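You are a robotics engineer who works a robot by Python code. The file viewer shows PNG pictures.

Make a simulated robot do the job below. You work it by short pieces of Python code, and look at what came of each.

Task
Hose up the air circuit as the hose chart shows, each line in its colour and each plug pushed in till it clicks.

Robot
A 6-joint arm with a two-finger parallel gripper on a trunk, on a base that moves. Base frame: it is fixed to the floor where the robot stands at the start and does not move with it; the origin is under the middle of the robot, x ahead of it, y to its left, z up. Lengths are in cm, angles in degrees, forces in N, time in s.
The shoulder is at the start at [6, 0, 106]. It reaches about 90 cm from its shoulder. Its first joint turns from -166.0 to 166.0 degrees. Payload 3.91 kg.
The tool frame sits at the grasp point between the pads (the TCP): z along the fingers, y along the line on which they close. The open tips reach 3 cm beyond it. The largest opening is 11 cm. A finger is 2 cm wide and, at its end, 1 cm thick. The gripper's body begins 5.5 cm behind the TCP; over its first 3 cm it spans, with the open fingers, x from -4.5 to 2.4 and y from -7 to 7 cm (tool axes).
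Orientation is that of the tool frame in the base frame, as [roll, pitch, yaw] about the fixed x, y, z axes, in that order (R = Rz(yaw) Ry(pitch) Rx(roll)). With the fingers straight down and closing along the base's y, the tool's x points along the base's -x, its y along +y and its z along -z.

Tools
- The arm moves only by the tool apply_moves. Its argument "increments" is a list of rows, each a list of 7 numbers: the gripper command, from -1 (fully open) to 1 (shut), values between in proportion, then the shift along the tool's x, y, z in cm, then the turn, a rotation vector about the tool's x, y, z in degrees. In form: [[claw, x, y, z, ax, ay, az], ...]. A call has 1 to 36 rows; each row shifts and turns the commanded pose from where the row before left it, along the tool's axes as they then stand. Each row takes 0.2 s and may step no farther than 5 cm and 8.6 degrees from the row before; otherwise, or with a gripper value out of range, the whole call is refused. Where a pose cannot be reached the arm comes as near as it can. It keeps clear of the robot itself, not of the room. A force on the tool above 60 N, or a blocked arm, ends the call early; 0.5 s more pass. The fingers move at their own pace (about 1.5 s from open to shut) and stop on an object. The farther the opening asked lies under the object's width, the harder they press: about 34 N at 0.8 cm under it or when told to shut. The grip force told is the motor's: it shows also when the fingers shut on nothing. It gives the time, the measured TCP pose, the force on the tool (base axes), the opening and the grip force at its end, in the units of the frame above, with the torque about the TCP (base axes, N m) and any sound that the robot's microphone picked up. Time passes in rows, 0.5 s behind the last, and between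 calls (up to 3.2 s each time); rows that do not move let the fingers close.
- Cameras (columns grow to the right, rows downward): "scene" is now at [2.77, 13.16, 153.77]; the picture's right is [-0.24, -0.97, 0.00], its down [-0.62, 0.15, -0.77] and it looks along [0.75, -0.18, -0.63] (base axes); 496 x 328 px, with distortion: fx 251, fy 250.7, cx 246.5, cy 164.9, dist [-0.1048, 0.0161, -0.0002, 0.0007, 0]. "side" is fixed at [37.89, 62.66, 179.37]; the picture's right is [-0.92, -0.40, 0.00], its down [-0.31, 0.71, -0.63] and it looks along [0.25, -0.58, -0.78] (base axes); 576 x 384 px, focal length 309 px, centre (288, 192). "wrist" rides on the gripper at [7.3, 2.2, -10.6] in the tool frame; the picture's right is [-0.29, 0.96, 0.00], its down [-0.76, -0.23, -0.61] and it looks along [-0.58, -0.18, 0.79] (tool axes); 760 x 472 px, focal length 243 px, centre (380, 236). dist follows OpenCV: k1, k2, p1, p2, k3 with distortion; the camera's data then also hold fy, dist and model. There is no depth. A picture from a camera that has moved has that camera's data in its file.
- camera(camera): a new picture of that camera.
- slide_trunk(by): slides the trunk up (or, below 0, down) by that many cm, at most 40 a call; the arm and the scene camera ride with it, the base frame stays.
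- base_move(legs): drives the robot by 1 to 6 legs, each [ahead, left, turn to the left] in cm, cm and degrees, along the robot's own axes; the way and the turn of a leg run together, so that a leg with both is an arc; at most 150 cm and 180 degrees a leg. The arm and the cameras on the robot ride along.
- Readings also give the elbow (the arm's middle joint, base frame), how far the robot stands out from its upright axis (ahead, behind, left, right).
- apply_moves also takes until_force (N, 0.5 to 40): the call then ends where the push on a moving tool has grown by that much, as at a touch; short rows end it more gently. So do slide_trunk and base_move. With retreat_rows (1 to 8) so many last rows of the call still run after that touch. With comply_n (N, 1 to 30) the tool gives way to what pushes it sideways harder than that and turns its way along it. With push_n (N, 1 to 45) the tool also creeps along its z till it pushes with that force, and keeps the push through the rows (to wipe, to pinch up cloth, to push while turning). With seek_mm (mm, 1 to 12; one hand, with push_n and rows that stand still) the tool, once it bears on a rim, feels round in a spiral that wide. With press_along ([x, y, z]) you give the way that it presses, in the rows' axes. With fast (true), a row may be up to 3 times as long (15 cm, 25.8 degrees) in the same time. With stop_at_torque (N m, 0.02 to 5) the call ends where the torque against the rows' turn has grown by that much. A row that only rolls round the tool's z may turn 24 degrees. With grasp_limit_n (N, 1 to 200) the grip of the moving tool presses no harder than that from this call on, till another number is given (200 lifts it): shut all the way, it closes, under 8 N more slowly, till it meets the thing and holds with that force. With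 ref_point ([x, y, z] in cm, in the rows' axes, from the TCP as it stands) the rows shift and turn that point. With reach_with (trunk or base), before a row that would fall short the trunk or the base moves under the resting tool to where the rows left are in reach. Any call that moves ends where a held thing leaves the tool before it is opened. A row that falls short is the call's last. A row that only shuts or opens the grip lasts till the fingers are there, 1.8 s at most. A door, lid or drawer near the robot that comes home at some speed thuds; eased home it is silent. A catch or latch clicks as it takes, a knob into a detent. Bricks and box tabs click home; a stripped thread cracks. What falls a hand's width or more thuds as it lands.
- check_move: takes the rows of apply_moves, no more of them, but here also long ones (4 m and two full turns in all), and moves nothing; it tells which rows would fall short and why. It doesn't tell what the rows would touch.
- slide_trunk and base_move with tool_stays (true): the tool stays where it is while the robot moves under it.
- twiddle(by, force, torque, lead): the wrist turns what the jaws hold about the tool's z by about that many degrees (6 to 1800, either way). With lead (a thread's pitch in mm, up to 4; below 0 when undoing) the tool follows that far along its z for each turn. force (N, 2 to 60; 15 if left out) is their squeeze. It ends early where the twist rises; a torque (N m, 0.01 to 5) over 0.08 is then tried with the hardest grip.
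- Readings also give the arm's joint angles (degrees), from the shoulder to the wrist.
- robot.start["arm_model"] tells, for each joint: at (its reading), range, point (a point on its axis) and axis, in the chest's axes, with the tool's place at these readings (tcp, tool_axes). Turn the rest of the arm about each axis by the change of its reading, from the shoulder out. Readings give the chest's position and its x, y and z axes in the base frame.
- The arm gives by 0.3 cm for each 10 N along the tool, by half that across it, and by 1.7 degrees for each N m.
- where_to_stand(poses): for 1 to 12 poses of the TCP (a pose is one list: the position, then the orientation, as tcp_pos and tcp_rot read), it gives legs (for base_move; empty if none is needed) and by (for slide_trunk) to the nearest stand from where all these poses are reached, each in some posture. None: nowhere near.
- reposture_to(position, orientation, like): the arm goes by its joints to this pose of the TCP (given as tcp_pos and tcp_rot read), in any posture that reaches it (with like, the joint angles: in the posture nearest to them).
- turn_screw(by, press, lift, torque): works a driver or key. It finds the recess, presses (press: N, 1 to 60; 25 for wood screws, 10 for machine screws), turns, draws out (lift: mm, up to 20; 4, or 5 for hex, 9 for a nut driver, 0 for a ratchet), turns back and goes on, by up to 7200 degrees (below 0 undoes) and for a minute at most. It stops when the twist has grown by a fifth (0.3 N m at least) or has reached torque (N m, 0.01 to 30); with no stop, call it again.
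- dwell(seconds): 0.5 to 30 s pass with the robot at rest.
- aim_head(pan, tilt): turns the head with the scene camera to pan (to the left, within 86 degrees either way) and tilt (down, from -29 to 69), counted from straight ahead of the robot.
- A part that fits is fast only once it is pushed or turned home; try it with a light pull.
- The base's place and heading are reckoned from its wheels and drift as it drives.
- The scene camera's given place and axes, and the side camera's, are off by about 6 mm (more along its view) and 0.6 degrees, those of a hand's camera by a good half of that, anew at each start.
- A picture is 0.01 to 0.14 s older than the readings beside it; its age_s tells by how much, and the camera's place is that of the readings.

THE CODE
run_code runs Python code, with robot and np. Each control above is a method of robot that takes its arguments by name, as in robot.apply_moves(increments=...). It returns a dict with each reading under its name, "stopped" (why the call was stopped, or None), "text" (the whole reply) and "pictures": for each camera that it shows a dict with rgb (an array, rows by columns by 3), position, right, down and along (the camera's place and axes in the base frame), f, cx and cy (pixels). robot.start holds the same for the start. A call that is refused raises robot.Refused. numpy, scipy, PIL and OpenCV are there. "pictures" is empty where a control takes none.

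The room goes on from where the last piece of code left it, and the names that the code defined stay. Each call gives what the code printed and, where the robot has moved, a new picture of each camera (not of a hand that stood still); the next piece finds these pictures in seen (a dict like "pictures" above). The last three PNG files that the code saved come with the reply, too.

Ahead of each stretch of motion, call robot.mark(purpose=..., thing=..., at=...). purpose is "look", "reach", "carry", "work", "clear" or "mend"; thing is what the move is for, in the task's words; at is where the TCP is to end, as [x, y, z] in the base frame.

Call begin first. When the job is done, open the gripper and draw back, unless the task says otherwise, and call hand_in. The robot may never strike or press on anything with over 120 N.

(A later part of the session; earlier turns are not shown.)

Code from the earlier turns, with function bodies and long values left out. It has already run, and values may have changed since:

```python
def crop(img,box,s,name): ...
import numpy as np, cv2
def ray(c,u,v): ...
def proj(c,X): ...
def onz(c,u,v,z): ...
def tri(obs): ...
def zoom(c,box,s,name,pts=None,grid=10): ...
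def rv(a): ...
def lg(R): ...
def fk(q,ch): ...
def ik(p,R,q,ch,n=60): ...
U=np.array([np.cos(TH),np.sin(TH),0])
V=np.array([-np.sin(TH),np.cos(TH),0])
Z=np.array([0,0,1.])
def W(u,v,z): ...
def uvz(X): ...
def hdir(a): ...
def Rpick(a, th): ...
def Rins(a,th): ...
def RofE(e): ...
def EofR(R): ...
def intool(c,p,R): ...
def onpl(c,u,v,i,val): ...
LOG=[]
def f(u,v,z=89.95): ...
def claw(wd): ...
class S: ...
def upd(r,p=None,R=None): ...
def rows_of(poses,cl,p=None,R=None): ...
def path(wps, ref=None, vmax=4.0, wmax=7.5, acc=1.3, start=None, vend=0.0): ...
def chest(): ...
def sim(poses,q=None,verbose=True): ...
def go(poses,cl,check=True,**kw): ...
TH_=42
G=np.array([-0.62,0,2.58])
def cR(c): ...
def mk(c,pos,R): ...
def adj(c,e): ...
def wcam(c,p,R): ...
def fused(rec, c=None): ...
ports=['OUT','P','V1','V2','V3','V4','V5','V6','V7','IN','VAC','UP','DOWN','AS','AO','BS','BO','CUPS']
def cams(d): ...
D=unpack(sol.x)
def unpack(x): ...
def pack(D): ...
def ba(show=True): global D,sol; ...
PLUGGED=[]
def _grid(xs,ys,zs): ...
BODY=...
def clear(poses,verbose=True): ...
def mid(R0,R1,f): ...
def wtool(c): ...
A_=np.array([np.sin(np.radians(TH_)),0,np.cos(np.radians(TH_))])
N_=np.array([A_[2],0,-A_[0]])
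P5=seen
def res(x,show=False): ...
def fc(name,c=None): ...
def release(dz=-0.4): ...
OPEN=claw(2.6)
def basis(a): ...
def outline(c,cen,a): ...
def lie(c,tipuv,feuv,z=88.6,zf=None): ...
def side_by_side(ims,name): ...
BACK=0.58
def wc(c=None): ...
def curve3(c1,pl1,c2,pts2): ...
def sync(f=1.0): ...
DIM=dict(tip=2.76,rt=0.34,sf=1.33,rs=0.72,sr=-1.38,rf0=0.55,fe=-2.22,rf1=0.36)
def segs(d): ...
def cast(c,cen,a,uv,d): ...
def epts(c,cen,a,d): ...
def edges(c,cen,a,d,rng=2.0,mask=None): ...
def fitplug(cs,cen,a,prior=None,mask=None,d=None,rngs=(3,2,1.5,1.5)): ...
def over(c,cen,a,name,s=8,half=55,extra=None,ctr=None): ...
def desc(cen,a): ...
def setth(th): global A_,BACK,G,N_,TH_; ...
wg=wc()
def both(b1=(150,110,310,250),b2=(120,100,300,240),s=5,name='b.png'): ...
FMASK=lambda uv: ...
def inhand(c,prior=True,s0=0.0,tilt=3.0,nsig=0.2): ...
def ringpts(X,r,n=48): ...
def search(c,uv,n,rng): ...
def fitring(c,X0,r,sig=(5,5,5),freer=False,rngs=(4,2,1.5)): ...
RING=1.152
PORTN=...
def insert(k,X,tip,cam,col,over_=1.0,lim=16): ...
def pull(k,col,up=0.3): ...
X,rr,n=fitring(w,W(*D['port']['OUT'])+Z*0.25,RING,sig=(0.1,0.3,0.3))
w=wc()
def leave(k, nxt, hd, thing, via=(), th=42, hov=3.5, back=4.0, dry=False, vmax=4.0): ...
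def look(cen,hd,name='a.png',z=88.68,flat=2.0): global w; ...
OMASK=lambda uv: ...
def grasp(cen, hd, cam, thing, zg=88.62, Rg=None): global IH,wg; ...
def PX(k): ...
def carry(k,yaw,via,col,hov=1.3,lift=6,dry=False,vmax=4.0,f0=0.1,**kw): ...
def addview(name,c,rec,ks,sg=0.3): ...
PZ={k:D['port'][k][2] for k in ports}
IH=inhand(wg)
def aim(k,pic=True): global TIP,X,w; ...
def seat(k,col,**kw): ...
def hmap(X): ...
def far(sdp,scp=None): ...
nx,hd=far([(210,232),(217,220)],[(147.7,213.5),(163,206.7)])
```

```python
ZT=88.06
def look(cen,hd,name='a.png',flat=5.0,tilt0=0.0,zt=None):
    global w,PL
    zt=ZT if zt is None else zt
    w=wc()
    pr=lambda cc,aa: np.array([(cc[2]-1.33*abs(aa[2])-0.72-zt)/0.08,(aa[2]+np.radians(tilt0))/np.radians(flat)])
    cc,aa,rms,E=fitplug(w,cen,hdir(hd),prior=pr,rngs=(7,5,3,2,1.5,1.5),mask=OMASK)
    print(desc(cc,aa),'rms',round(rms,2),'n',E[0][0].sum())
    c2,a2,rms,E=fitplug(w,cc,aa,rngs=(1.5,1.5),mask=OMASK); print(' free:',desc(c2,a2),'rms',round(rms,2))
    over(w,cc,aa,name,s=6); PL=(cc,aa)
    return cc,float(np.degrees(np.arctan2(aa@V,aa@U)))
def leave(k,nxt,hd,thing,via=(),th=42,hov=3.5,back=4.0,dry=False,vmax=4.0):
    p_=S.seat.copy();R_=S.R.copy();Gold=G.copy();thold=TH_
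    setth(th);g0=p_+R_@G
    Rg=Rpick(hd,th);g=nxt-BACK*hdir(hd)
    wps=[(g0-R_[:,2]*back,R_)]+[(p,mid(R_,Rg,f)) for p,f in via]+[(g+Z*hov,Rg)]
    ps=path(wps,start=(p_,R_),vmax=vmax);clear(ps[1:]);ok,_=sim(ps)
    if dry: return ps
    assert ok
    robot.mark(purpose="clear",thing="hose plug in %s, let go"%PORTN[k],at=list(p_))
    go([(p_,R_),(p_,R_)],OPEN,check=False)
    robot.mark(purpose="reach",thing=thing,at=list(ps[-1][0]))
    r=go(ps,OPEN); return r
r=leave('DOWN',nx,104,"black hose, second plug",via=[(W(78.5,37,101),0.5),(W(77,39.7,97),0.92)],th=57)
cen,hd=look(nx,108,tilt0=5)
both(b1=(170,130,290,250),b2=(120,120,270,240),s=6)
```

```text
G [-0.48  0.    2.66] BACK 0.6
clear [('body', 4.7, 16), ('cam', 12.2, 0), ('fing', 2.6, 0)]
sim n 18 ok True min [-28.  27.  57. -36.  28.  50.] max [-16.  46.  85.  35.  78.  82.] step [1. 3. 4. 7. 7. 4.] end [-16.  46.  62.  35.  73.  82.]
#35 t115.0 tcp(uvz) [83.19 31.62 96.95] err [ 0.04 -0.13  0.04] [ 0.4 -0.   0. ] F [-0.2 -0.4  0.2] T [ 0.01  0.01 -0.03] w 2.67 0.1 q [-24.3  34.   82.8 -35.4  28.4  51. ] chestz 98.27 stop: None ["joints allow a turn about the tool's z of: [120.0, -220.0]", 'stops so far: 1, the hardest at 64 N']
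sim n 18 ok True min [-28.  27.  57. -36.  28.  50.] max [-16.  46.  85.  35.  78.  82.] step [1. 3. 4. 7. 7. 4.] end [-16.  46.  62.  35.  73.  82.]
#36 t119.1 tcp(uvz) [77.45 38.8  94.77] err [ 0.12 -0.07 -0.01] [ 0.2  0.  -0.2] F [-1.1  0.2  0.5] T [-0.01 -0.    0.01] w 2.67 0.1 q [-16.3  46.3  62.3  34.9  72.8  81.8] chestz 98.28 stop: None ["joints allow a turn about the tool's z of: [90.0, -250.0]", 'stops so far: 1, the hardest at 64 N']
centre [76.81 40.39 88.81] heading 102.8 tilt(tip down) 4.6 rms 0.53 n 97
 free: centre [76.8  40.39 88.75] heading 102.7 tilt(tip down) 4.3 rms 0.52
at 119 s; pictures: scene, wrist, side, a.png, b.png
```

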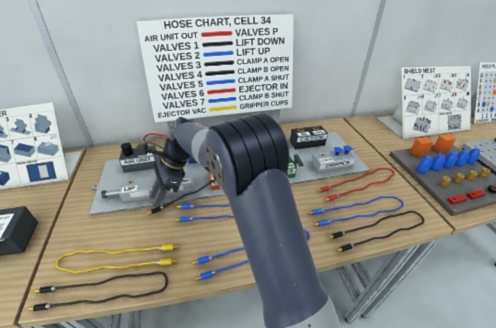

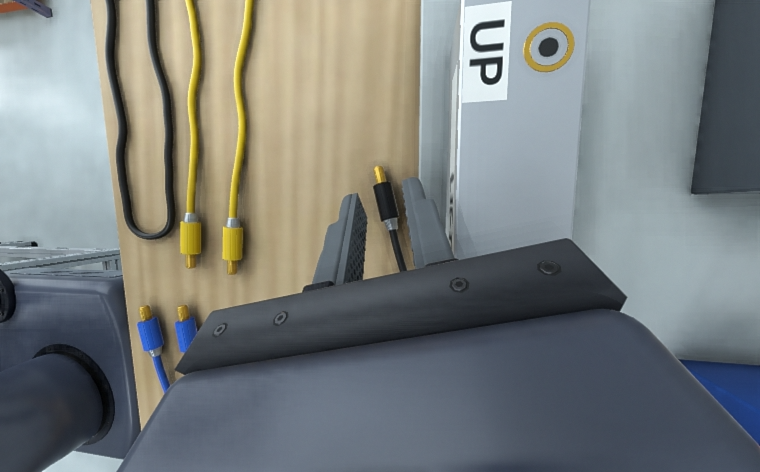

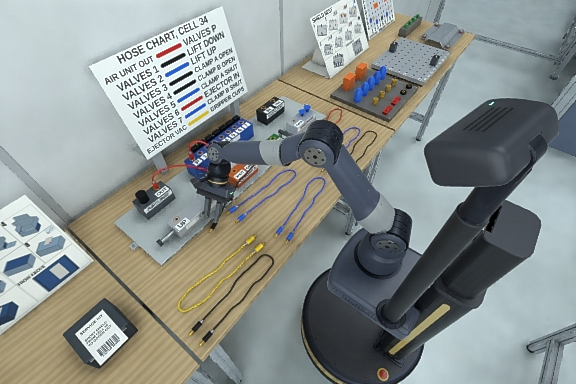

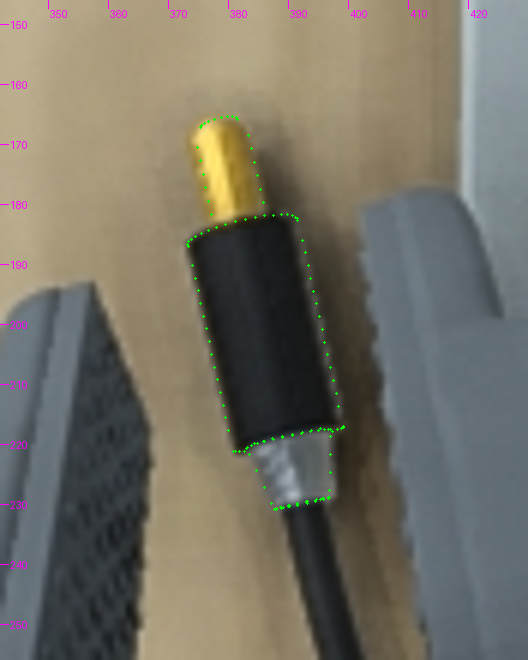

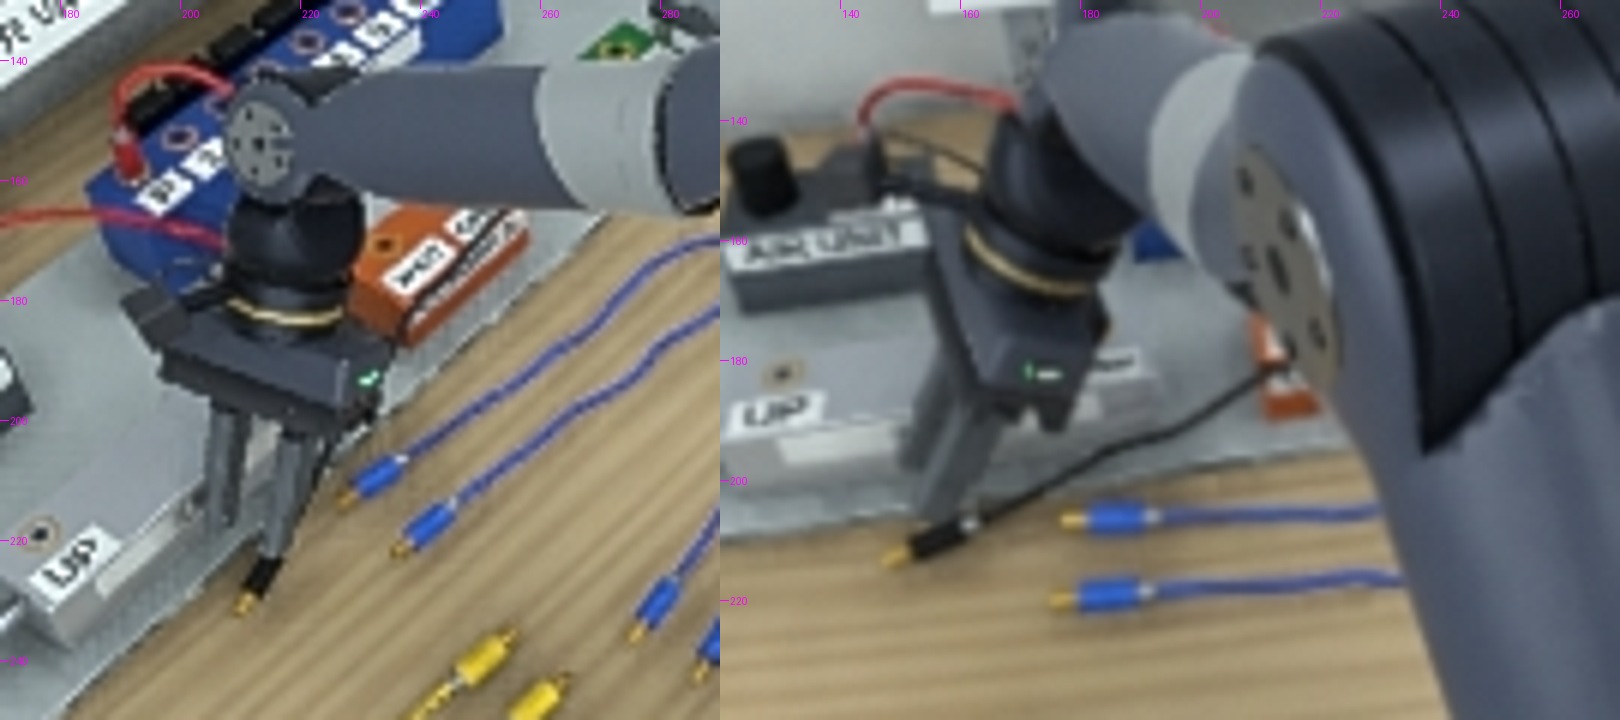

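```python
print('plate edge',uvz(onz(w,419.5,150,88.06)).round(2),uvz(onz(w,423,150,88.7)).round(2))
def setaxis(aa):
    global TH_,A_,N_
    TH_=float(np.degrees(np.arctan2(aa[0],aa[2])));t=np.radians(TH_);A_=np.array([np.sin(t),0,np.cos(t)]);N_=np.array([np.cos(t),0,-np.sin(t)])
def inhand(c,c0,a0,nsig=0.12,tilt=2.5):
    ct=wtool(c);n0=np.array([a0[2],0,-a0[0]])
    pr=lambda cc,aa: np.array([cc[1]/0.03,aa[1]/0.02,((cc-c0)@n0)/nsig,aa@n0/np.radians(tilt)])
    cc,aa,rms,E=fitplug(ct,c0*[1,0,1],a0*[1,0,1],prior=pr,mask=FMASK,rngs=(5,3,2,1.5,1.5))
    tip=cc+DIM['tip']*aa
    print('in hand: centre s %.2f n %.2f | tip s %.2f n %.2f y %.2f | angle %.1f yaw %.1f rms %.2f'%((cc-G)@A_,(cc-G)@N_,(tip-G)@A_,(tip-G)@N_,tip[1],np.degrees(np.arctan2(aa[0],aa[2])),np.degrees(aa[1]),rms))
    return cc,aa,tip
def grasp(cen,hd,cam,thing,zg=88.66,guard=None,op=None):
    global wg,IH,KIN
    op=OPEN if op is None else op
    pf,Rf=fused(LOG[-1],cam['raw'])
    Rg=Rpick(hd,TH_)
    g=cen-BACK*hdir(hd); g[2]=zg
    g=g+0.75*((S.p+S.R@G)-(pf+Rf@G))
    Rg=mid(Rg,S.R@Rf.T@Rg,0.6)
    h=(S.p+S.R@G)[2]-g[2]
    ps=path([(g+Z*h*0.45,Rg),(g,Rg)],vmax=2.0,acc=0.9,wmax=6)
    clear(ps)
    robot.mark(purpose="reach",thing=thing,at=list(ps[-1][0]))
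    if guard:
        r=go(ps,op,until_force=guard); assert not r['stopped']
        r=go([ps[-1]],1.0,check=False)
    else:
        ps=ps+[ps[-1],ps[-1]]
        r=go(ps,[op]*(len(ps)-1)+[1.0])
    wg=wc();pf,Rf=fused(LOG[-1],wg['raw']);print('G',uvz(pf+Rf@G).round(2))
    assert 1.2<r['gripper_width']<1.5
    c0=Rf.T@(PL[0]-pf);a0=Rf.T@PL[1];a0[1]=0;a0/=np.linalg.norm(a0);setaxis(a0);KIN=(c0,a0)
    print('by kinematics: s %.2f n %.2f angle %.1f'%((c0-G)@A_,(c0-G)@N_,TH_))
    IH=inhand(wg,c0,a0); setaxis(IH[1]+a0)
    return r
def aim(k,pic=True):
    global w,X,TIP
    w=wc();cc,aa,tip=inhand(w,*KIN)
    tk=KIN[0]+DIM['tip']*KIN[1]
    TIP=(tip+IH[2])/2; TIP[1]=0.04+0.3*TIP[1]
    TIP=TIP+N_*0.4*((tk-TIP)@N_)
    X,rr,n=fitring(w,PX(k),RING,sig=(0.004,0.3,0.3),rngs=(5,3,2,1.5),freer=True)
    X[2]=(X[2]+PZ[k])/2
    pf,Rf=fused(LOG[-1],w['raw'])
    print('port',uvz(X).round(2),'vs map',uvz(X-PX(k)).round(2),'r',round(rr,3),'n',n,'tip',uvz(pf+Rf@TIP).round(2),'G',uvz(pf+Rf@G).round(2))
    over(wtool(w),cc,aa,'a.png' if pic else None,s=6,half=65,ctr=(380,178),extra=proj(w,ringpts(X,rr,12)))
setth(56)
r=grasp(cen,hd,w,"black hose, second plug",guard=5,op=claw(2.25))
over(wtool(wg),IH[0],IH[1],'a.png',s=5)
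ps=carry('V1',15,[(W(80,38,106),0.5),(W(91,27,109),0.9),(W(99,22.5,104),1.0)],'black',dry=True)
print([round(float(np.linalg.norm(p+R@G-W(83,12,95))),1) for p,R in ps])
```

```text
plate edge [79.31 44.29 88.06] [79.56 44.13 88.7 ]
G [-0.5   0.    2.66] BACK 0.6
clear [('body', 1.0, 3), ('cam', 14.5, 3), ('fing', 0.1, 3)]
sim n 4 ok True min [-16.  46.  62.  35.  68.  79.] max [-16.  48.  66.  37.  73.  82.] step [0. 1. 2. 1. 2. 1.] end [-16.  48.  66.  37.  68.  79.]
#37 t120.9 tcp(uvz) [77.24 38.77 91.09] err [ 0.18 -0.04 -0.07] [ 0.3  0.1 -0.2] F [ 0.4 -0.   0.1] T [0.01 0.   0.01] w 2.26 0.0 q [-16.   48.5  65.6  37.1  68.3  78.6] chestz 98.27 stop: None ["joints allow a turn about the tool's z of: [90.0, -250.0]", 'stops so far: 1, the hardest at 64 N']
#38 t121.5 tcp(uvz) [77.21 38.79 91.1 ] err [ 0.14 -0.03 -0.06] [ 0.2  0.2 -0.2] F [-0.9  0.3  0.4] T [-0.03  0.02  0.  ] w 1.31 34.2 q [-16.1  48.5  65.6  37.1  68.3  78.7] chestz 98.27 stop: None ['mean force: [0.33, -0.03, 0.21]', "joints allow a turn about the tool's z of: [90.0, -250.0]", 'stops so far: 1, the hardest at 64 N']
G [76.92 39.87 88.64]
by kinematics: s 0.51 n 0.22 angle 51.3
in hand: centre s 0.57 n 0.21 | tip s 3.33 n 0.14 y 0.07 | angle 49.9 yaw 0.7 rms 0.43
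clear [('body', 8.2, 0), ('cam', 7.5, 18), ('fing', 3.2, 18)]
sim n 21 ok True min [-25.  28.  57.  -4.  27. -19.] max [-6. 48. 66. 37. 74. 79.] step [ 4.  4.  3.  5.  5. 11.] end [ -6.  46.  57.  15.  27. -19.]
[29.1, 28.7, 28.5, 28.5, 28.6, 28.6, 28.7, 28.6, 28.5, 28.2, 27.4, 26.3, 25.0, 23.8, 22.7, 21.9, 21.2, 20.9, 21.3, 21.5, 21.6]
at 122 s; pictures: scene, wrist, side, a.png
```

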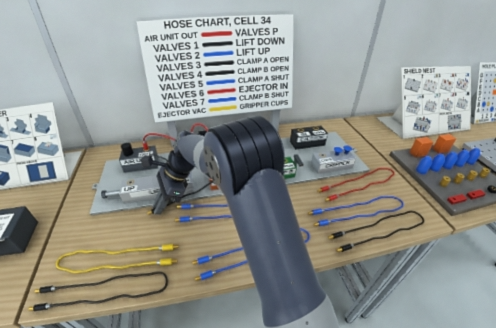

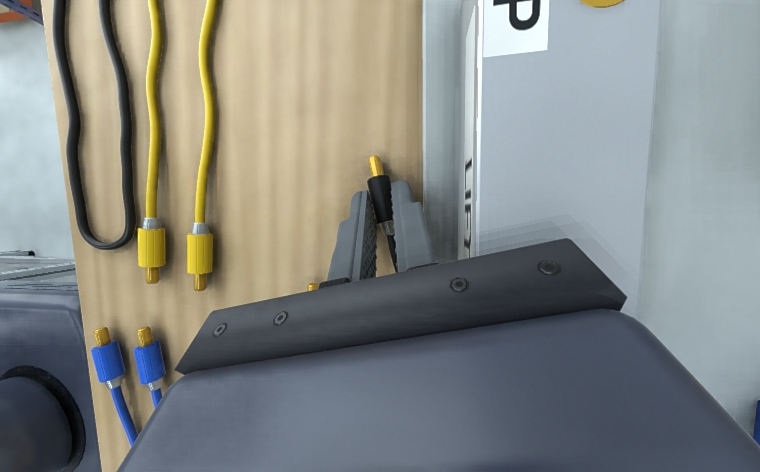

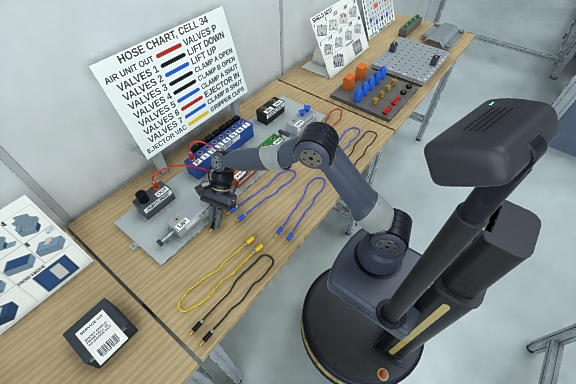

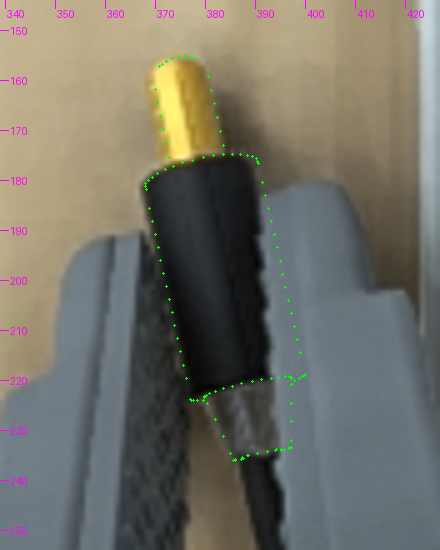

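```python
r=carry('V1',15,[(W(80,36,107),0.5),(W(91,22,110),0.9),(W(99.7,20.3,104),1.0)],'black',hov=1.1)
both(b1=(160,110,300,230),b2=(120,100,280,220),s=6)
```

```text
clear [('body', 8.3, 0), ('cam', 7.3, 18), ('fing', 3.0, 18)]
sim n 21 ok True min [-23.  26.  57.  -1.  27. -22.] max [-3. 48. 67. 37. 75. 79.] step [ 3.  5.  3.  5.  5. 11.] end [ -6.  47.  57.  15.  27. -19.]
sim n 21 ok True min [-23.  26.  57.  -1.  27. -22.] max [-3. 48. 67. 37. 75. 79.] step [ 3.  5.  3.  5.  5. 11.] end [ -6.  47.  57.  15.  27. -19.]
#39 t126.1 tcp(uvz) [ 98.52  21.98 101.57] err [ 0.06 -0.43 -0.15] [ 0.3 -0.1 -0.2] F [ 0.7 -2.7  0.9] T [ 0.02  0.01 -0.04] w 1.31 34.0 q [ -5.6  46.3  57.4  15.8  26.6 -19.7] chestz 98.21 stop: None ["joints allow a turn about the tool's z of: [190.0, -150.0]", 'stops so far: 1, the hardest at 64 N']
in hand: centre s 0.57 n 0.27 | tip s 3.33 n 0.30 y -0.04 | angle 51.3 yaw -1.0 rms 0.39
port [100.56  23.13  96.01] vs map [0.   0.07 0.02] r 1.198 n 35 tip [100.64  22.62  97.03] G [100.88  22.62 100.36]
at 126 s; pictures: scene, wrist, side, a.png, b.png
```

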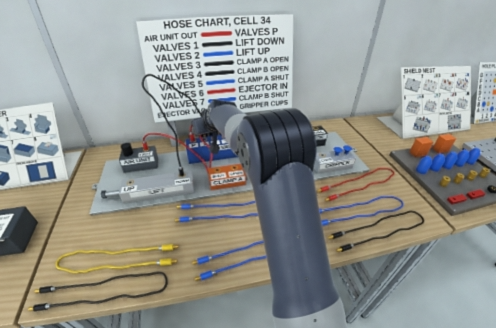

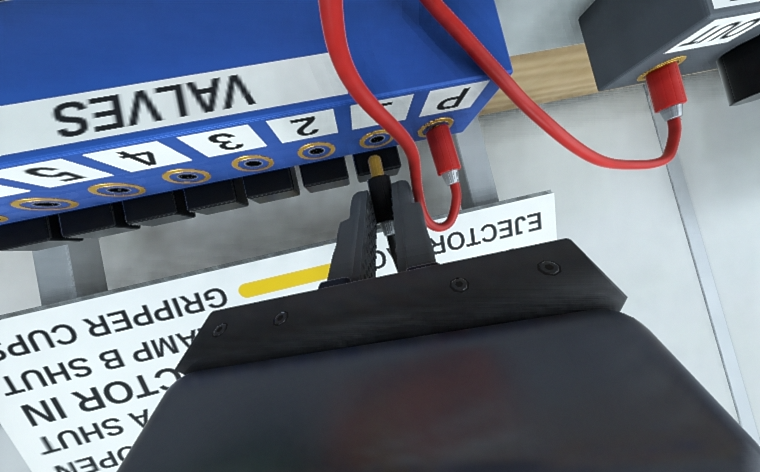

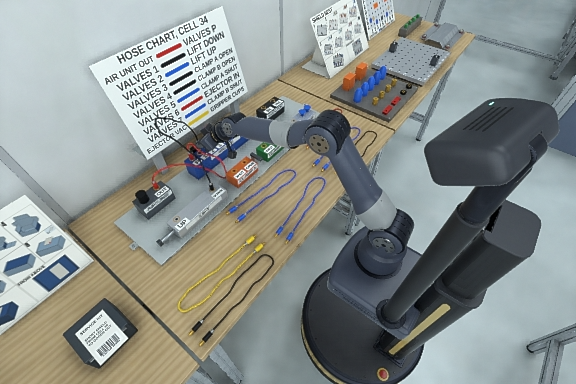

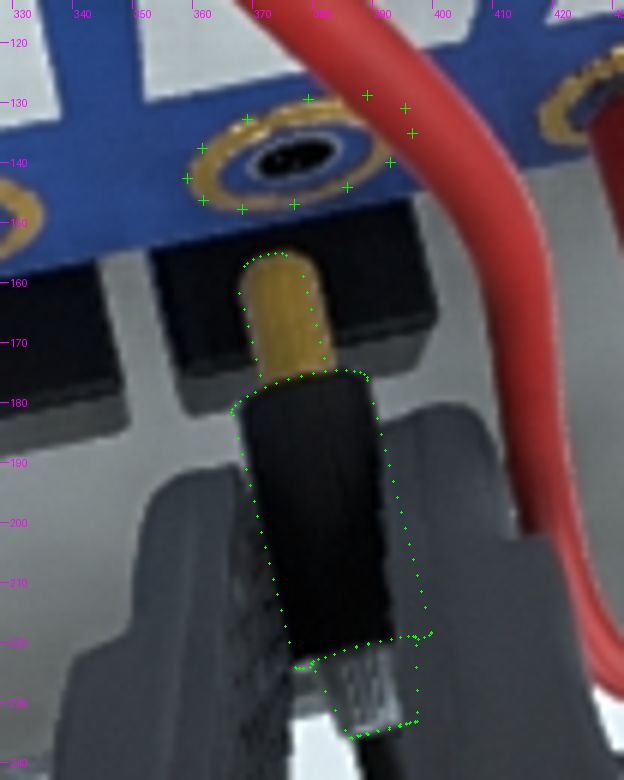

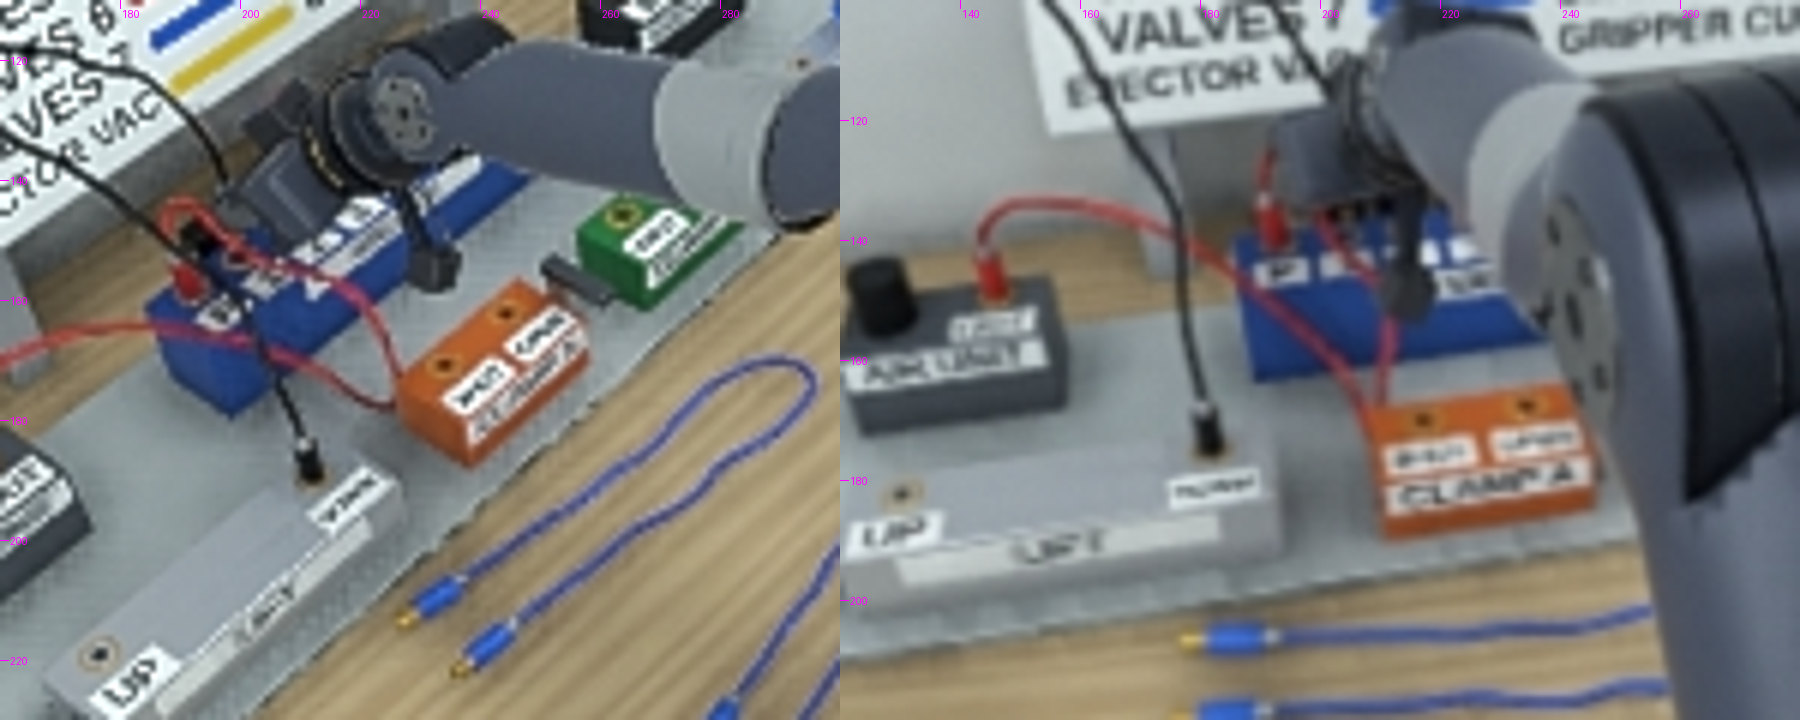

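```python
def portpix(k,uv):
    o,d=ray(w,*uv);t=(D['port'][k][0]-o@U)/(d@U);return o+t*d
X=portpix('V1',(376.6,139.3));print(uvz(X).round(2))
pf,Rf=fused(LOG[-1],w['raw']); d=X-(pf+Rf@(TIP-0.05*N_)); h=-d[2]; d[2]=0;print(uvz(d).round(2),h)
robot.mark(purpose="carry",thing="black hose plug to VALVES 1",at=list(S.p+d-Z*(h-0.45)))
r=go([(S.p+d*0.7-Z*(h-0.45)*0.5,S.R),(S.p+d-Z*(h-0.45),S.R)],1.0)
aim('V1')
```

```text
[100.56  23.03  96.01]
[-0.13  0.39  0.  ] 1.019261754277423
sim n 2 ok True min [ -6.  46.  57.  15.  26. -20.] max [ -6.  46.  58.  16.  27. -19.] step [1. 0. 0. 1. 0. 1.] end [ -6.  46.  58.  15.  26. -19.]
#40 t127.1 tcp(uvz) [ 98.42  22.52 101.19] err [ 0.09 -0.3   0.04] [ 0.4 -0.1 -0.2] F [ 0.2 -2.2  1.8] T [ 0.   -0.01 -0.09] w 1.3 34.5 q [ -6.1  46.5  57.9  15.5  25.9 -19.1] chestz 98.21 stop: None ["joints allow a turn about the tool's z of: [190.0, -150.0]", 'stops so far: 1, the hardest at 64 N']
in hand: centre s 0.62 n 0.31 | tip s 3.36 n 0.64 y -0.01 | angle 57.5 yaw 0.0 rms 0.41
port [100.56  23.08  96.04] vs map [0.   0.03 0.05] r 1.152 n 45 tip [100.38  23.08  96.68] G [100.73  23.1  100.02]
at 128 s; pictures: scene, wrist, side, a.png
```

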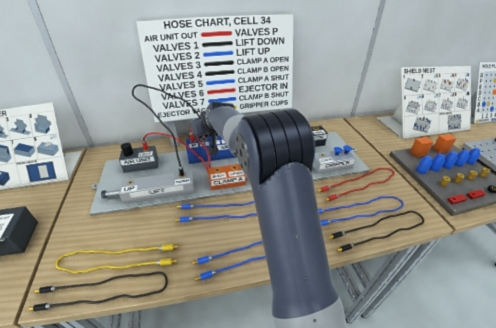

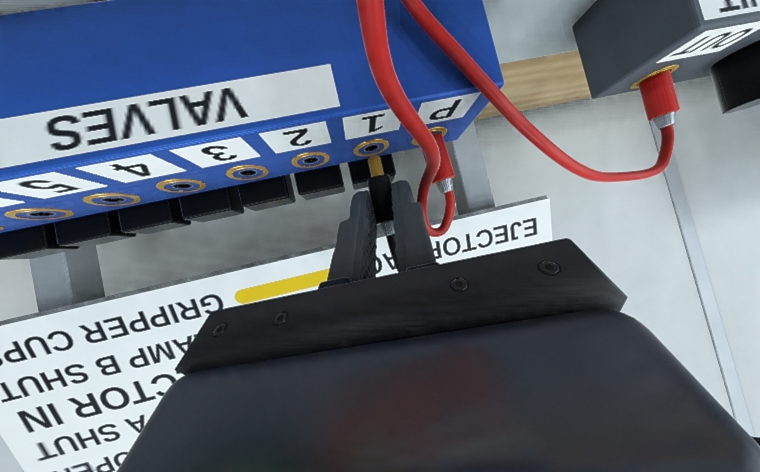

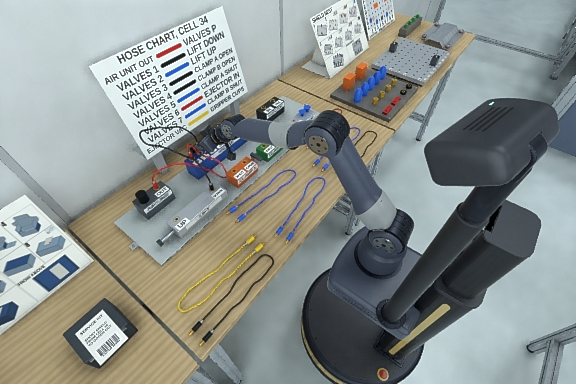

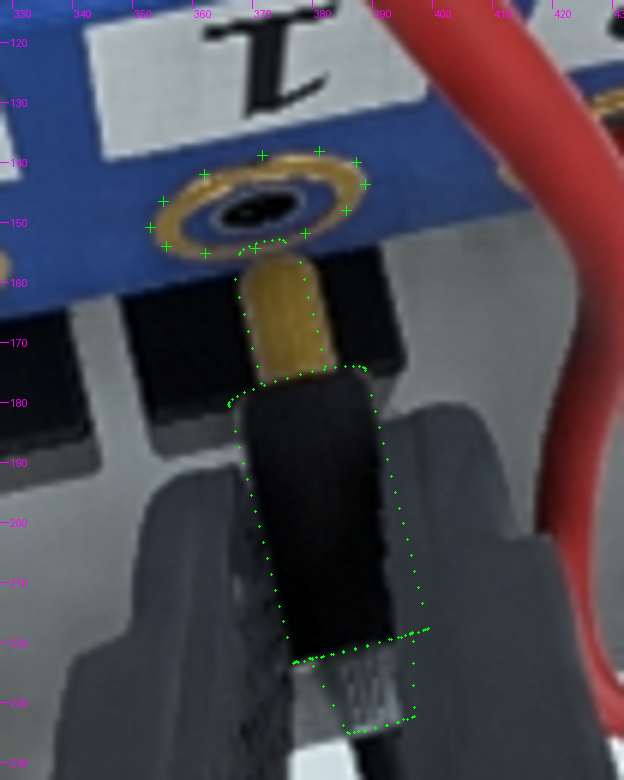

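```python
TIP=G+3.33*A_+0.2*N_; TIP[1]=0.06
print(proj(wtool(w),TIP))
r=seat('V1','black',over_=0.95)
```

```text
[374.32404896 156.97659614]
shift [-0.02 -0.06  0.  ] height 0.65
sim n 12 ok True min [ -6.  46.  58.  15.  22. -22.] max [ -6.  48.  60.  17.  26. -19.] step [0. 0. 0. 0. 0. 0.] end [ -6.  48.  60.  17.  22. -22.]
#41 t130.6 tcp(uvz) [98.18 22.55 99.16] err [-0.13 -0.2   1.01] [ 0.6 -0.9 -0. ] F [-1.8 -0.5 14.9] T [ 0.05 -0.12  0.04] w 1.31 34.0 q [ -6.   47.7  60.   18.7  22.1 -22.6] chestz 98.37 stop: None ["joints allow a turn about the tool's z of: [190.0, -150.0]", 'heard: snap', 'stops so far: 1, the hardest at 64 N']
short of seat by -0.1
#42 t131.6 tcp(uvz) [98.27 22.53 99.27] err [-0.04 -0.22 -0.18] [ 0.2  0.2 -0.2] F [ 1.5 -0.5 -2.9] T [-0.03  0.02  0.02] w 1.31 33.6 q [ -6.   47.7  59.2  17.   23.9 -20.8] chestz 98.37 stop: None ["joints allow a turn about the tool's z of: [190.0, -150.0]", 'stops so far: 1, the hardest at 64 N']
rose by 0.11
at 132 s; pictures: scene, wrist, side, a.png
```

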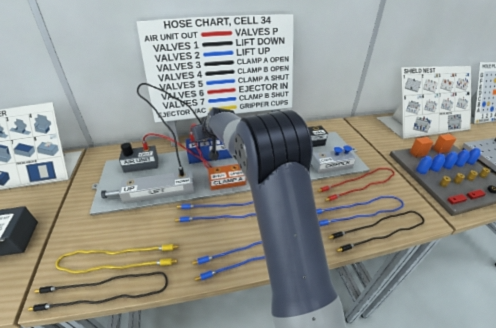

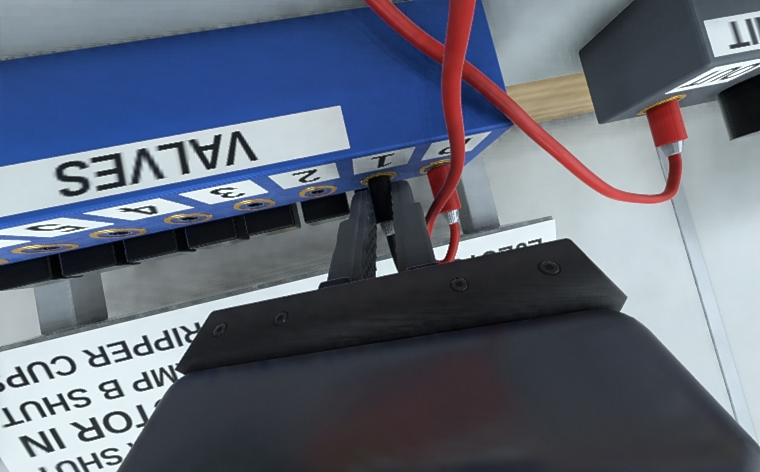

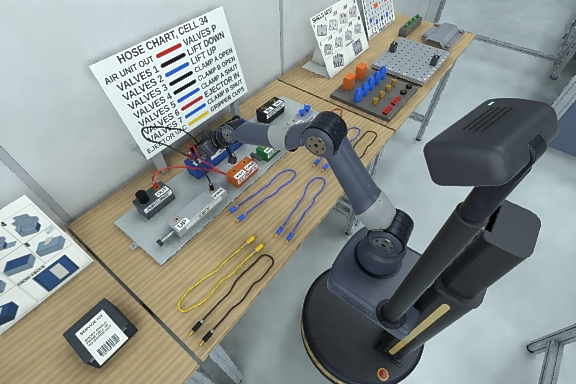

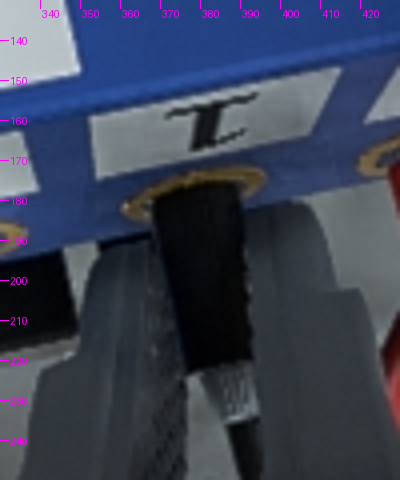

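```python
nx=W(*D['plug']['b1a'][:2],88.78)
r=leave('V1',nx,84,"blue hose, first plug",via=[(W(87,20.5,105),0.3),(W(77,28.5,98),0.88)],th=42)
cen,hd=look(nx,84,flat=2.5)
both(b1=(130,100,290,240),b2=(110,70,290,220),s=5)
```

```text
G [-0.62  0.    2.58] BACK 0.57
clear [('body', 7.8, 21), ('cam', 6.5, 0), ('fing', 2.3, 0)]
sim n 23 ok True min [ -6.  28.  59.  12.  23. -21.] max [-2. 48. 85. 56. 69. 70.] step [0. 5. 5. 5. 5. 9.] end [-3. 38. 85. 56. 63. 69.]
#43 t132.8 tcp(uvz) [98.37 22.46 99.11] err [ 0.06 -0.29  0.01] [ 0.2 -0.3 -0.1] F [-0.9 -0.8  1. ] T [0.01 0.01 0.01] w 2.62 0.2 q [ -6.1  47.8  59.6  17.4  23.  -21.5] chestz 98.39 stop: None ["joints allow a turn about the tool's z of: [190.0, -150.0]", 'stops so far: 1, the hardest at 64 N']
sim n 23 ok True min [ -6.  28.  60.  12.  23. -22.] max [-2. 48. 85. 56. 69. 70.] step [0. 5. 5. 5. 5. 9.] end [-3. 38. 85. 56. 63. 69.]
#44 t137.8 tcp(uvz) [75.67 29.61 94.44] err [ 0.06 -0.1  -0.03] [ 0.3 -0.2 -0.4] F [-0.5 -0.6 -0.3] T [0.03 0.04 0.02] w 2.66 0.0 q [-2.4 38.1 84.5 56.1 62.7 69.1] chestz 98.27 stop: None ["joints allow a turn about the tool's z of: [100.0, -240.0]", 'stops so far: 1, the hardest at 64 N']
centre [76.03 31.65 89.2 ] heading 77.5 tilt(tip down) -19.1 rms 0.67 n 67
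 free: centre [76.03 31.68 89.1 ] heading 77.7 tilt(tip down) -19.2 rms 0.39
at 138 s; pictures: scene, wrist, side, a.png, b.png
```

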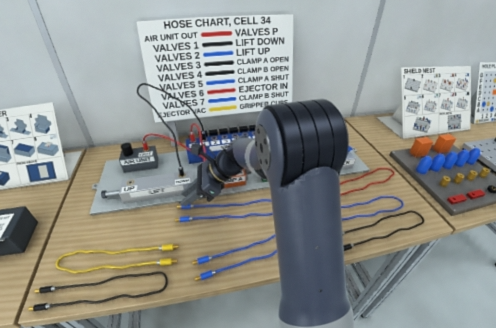

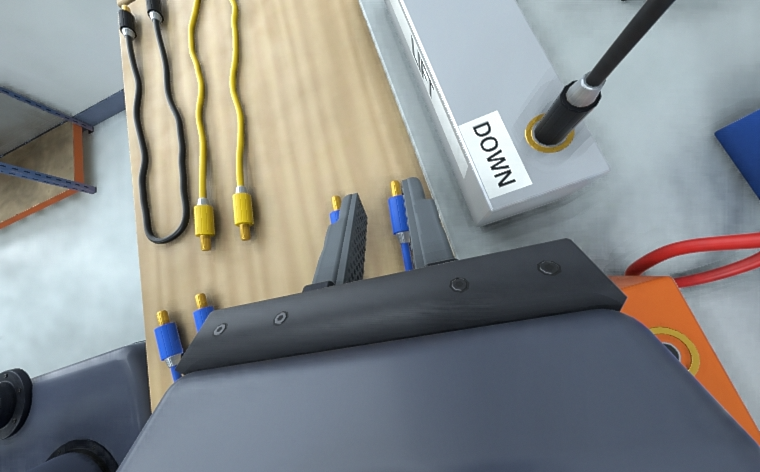

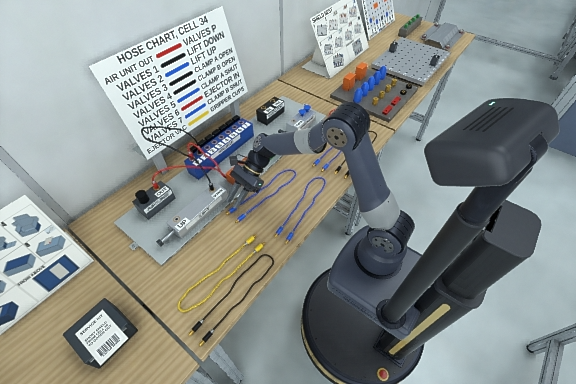

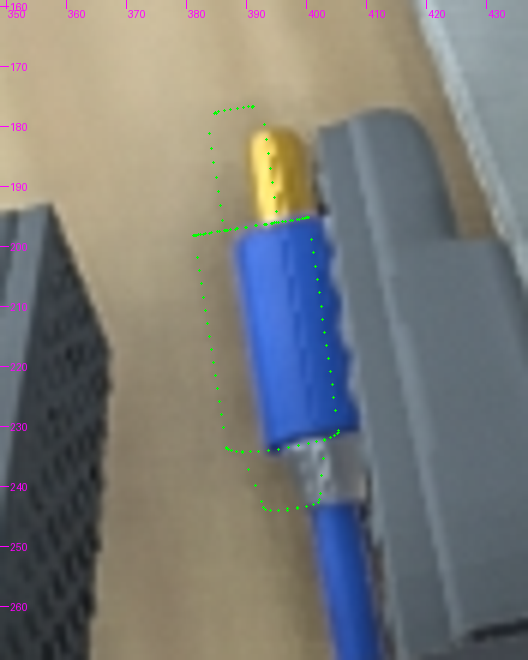

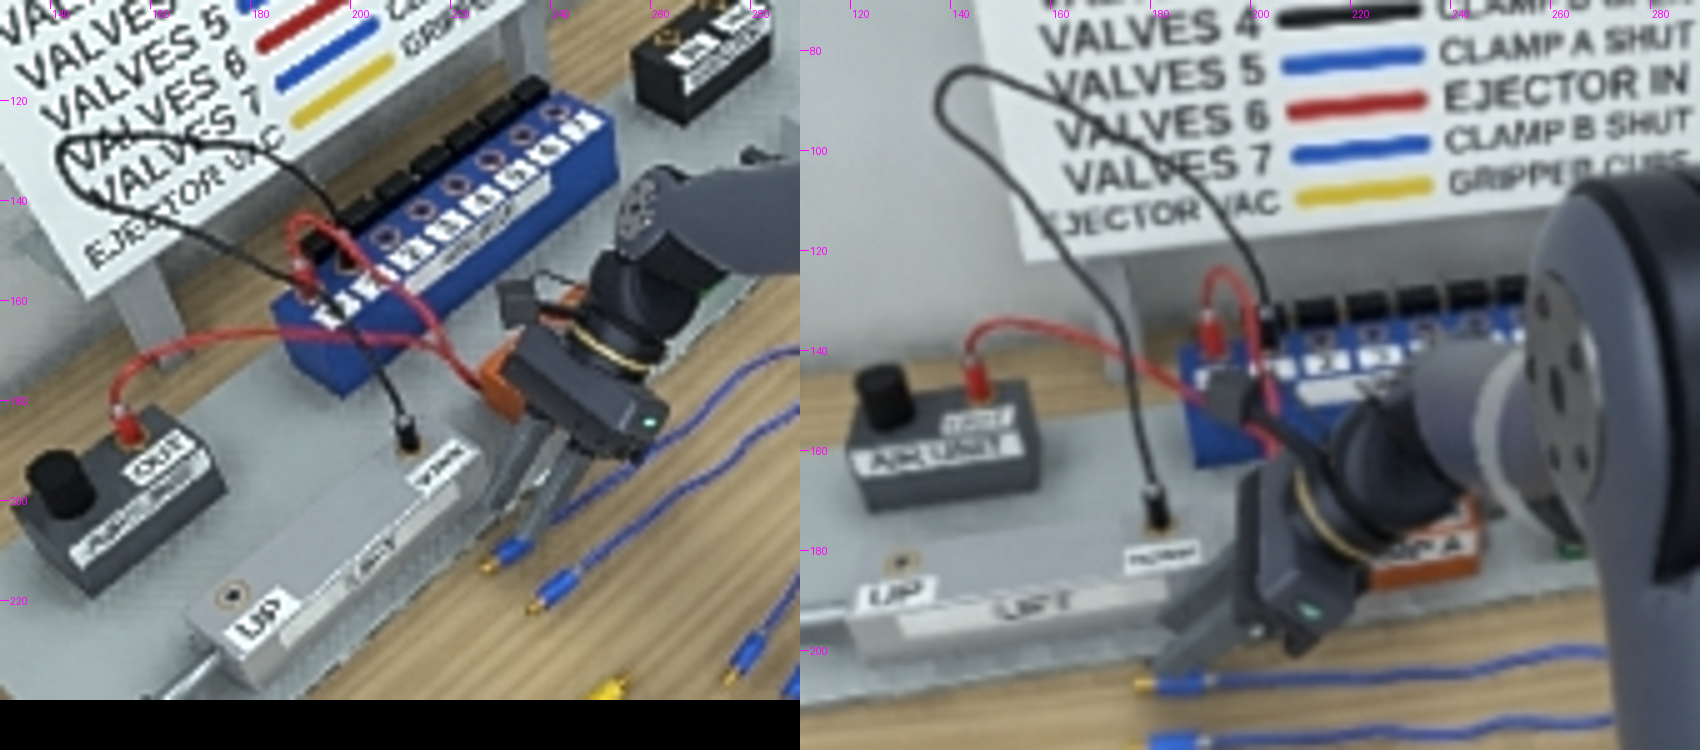

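```python
cen,a,hd=lie(w,(394.7,181.3),(405,243.3),z=88.78)
cen,hd=look(cen,hd,flat=2.5)
for th in (42,46,50):
    setth(th)
    for dh in (0,-3):
        R_=Rpick(hd+dh,th);g=cen-BACK*hdir(hd)-Z*0.12;Xb=uvz(g-R_@G+BODY@R_.T);m=Xb[:,2]<93.9
        print(th,dh,clear([(g-R_@G,R_)],False),'max u of low body',Xb[m,0].max().round(2))
setth(42)
print('clampA corner',uvz(onz(w,627,290,93.57)).round(2))
```

```text
centre [76.49 31.56 88.78] heading 80.7 len 5.0 (5.05)
centre [76.47 31.52 88.79] heading 80.2 tilt(tip down) -0.8 rms 0.24 n 52
 free: centre [76.46 31.55 88.71] heading 80.0 tilt(tip down) -1.7 rms 0.26
G [-0.62  0.    2.58] BACK 0.57
42 0 [('body', 4.2, 0), ('cam', 13.8, 0), ('fing', 0.1, 0)] max u of low body 80.73
42 -3 [('body', 4.2, 0), ('cam', 14.1, 0), ('fing', 0.1, 0)] max u of low body 80.29
G [-0.59  0.    2.61] BACK 0.59
46 0 [('body', 4.7, 0), ('cam', 14.1, 0), ('fing', 0.1, 0)] max u of low body 80.77
46 -3 [('body', 4.7, 0), ('cam', 14.1, 0), ('fing', 0.1, 0)] max u of low body 80.35
G [-0.56  0.    2.63] BACK 0.6
50 0 [('body', 5.2, 0), ('cam', 14.4, 0), ('fing', 0.1, 0)] max u of low body 77.26
50 -3 [('body', 5.2, 0), ('cam', 14.4, 0), ('fing', 0.1, 0)] max u of low body 76.77
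G [-0.62  0.    2.58] BACK 0.57
clampA corner [85.21 23.29 93.57]
at 138 s; pictures: a.png
```

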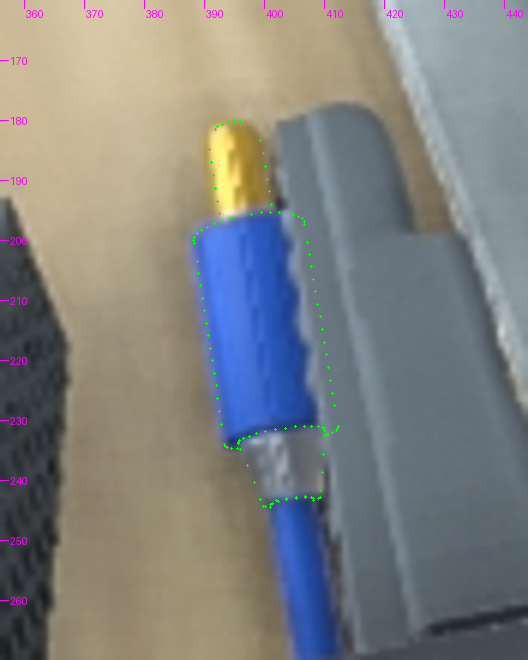

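```python
setth(46)
r=grasp(cen,hd,w,"blue hose, first plug",guard=5)
r=carry('UP',0,[(W(76,39,101),0.5),(W(82.5,46.5,102),0.95)],'blue')
both(b1=(130,100,290,260),b2=(80,70,290,240),s=4.5)
```

```text
G [-0.59  0.    2.61] BACK 0.59
clear [('body', 4.7, 3), ('cam', 14.1, 3), ('fing', 0.0, 3)]
sim n 4 ok True min [-4. 38. 84. 53. 56. 69.] max [-2. 40. 86. 56. 63. 74.] step [1. 1. 1. 2. 4. 3.] end [-4. 40. 86. 54. 56. 71.]
#45 t139.7 tcp(uvz) [76.17 29.53 91.07] err [ 0.13 -0.13  0.11] [ 0.5 -0.2 -0.2] F [-0.1 -0.8 -0.2] T [-0.03  0.02  0.  ] w 2.66 0.0 q [-3.6 40.1 86.1 54.8 56.1 70.6] chestz 98.27 stop: None ["joints allow a turn about the tool's z of: [100.0, -240.0]", 'stops so far: 1, the hardest at 64 N']
#46 t140.2 tcp(uvz) [76.11 29.53 90.99] err [ 0.07 -0.13  0.03] [ 0.6 -0.3 -0.4] F [1.  1.4 2. ] T [ 0.06 -0.05  0.01] w 1.36 33.8 q [-3.6 40.2 86.  54.8 56.1 70.7] chestz 98.27 stop: None ['mean force: [0.43, -0.05, 0.37]', "joints allow a turn about the tool's z of: [100.0, -240.0]", 'stops so far: 1, the hardest at 64 N']
G [76.37 30.86 88.8 ]
by kinematics: s 0.67 n -0.01 angle 46.5
in hand: centre s 0.70 n -0.03 | tip s 3.46 n -0.07 y 0.06 | angle 45.7 yaw 1.3 rms 0.44
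clear [('body', 11.1, 0), ('cam', 11.8, 18), ('fing', 3.3, 18)]
sim n 21 ok True min [-41.  28.  63. -43.  44.  64.] max [-4. 44. 86. 55. 60. 77.] step [3. 3. 2. 6. 3. 2.] end [-40.  44.  63. -43.  44.  65.]
sim n 21 ok True min [-41.  28.  63. -43.  44.  64.] max [-4. 44. 86. 55. 60. 77.] step [3. 3. 2. 6. 3. 2.] end [-40.  44.  63. -43.  44.  65.]
#47 t144.9 tcp(uvz) [83.5  47.66 99.75] err [0.2  0.05 0.06] [ 0.1  0.1 -0.3] F [0.1 0.8 0.1] T [ 0.06  0.01 -0.01] w 1.36 33.8 q [-40.2  44.   62.6 -42.9  43.8  64.8] chestz 98.24 stop: None ["joints allow a turn about the tool's z of: [100.0, -230.0]", 'stops so far: 1, the hardest at 64 N']
in hand: centre s 0.73 n -0.08 | tip s 3.49 n -0.03 y -0.01 | angle 47.1 yaw -0.2 rms 0.49
port [85.64 47.71 93.64] vs map [0.   0.04 0.09] r 1.134 n 48 tip [85.85 47.64 95.03] G [85.83 47.59 98.5 ]
at 145 s; pictures: scene, wrist, side, a.png, b.png
```

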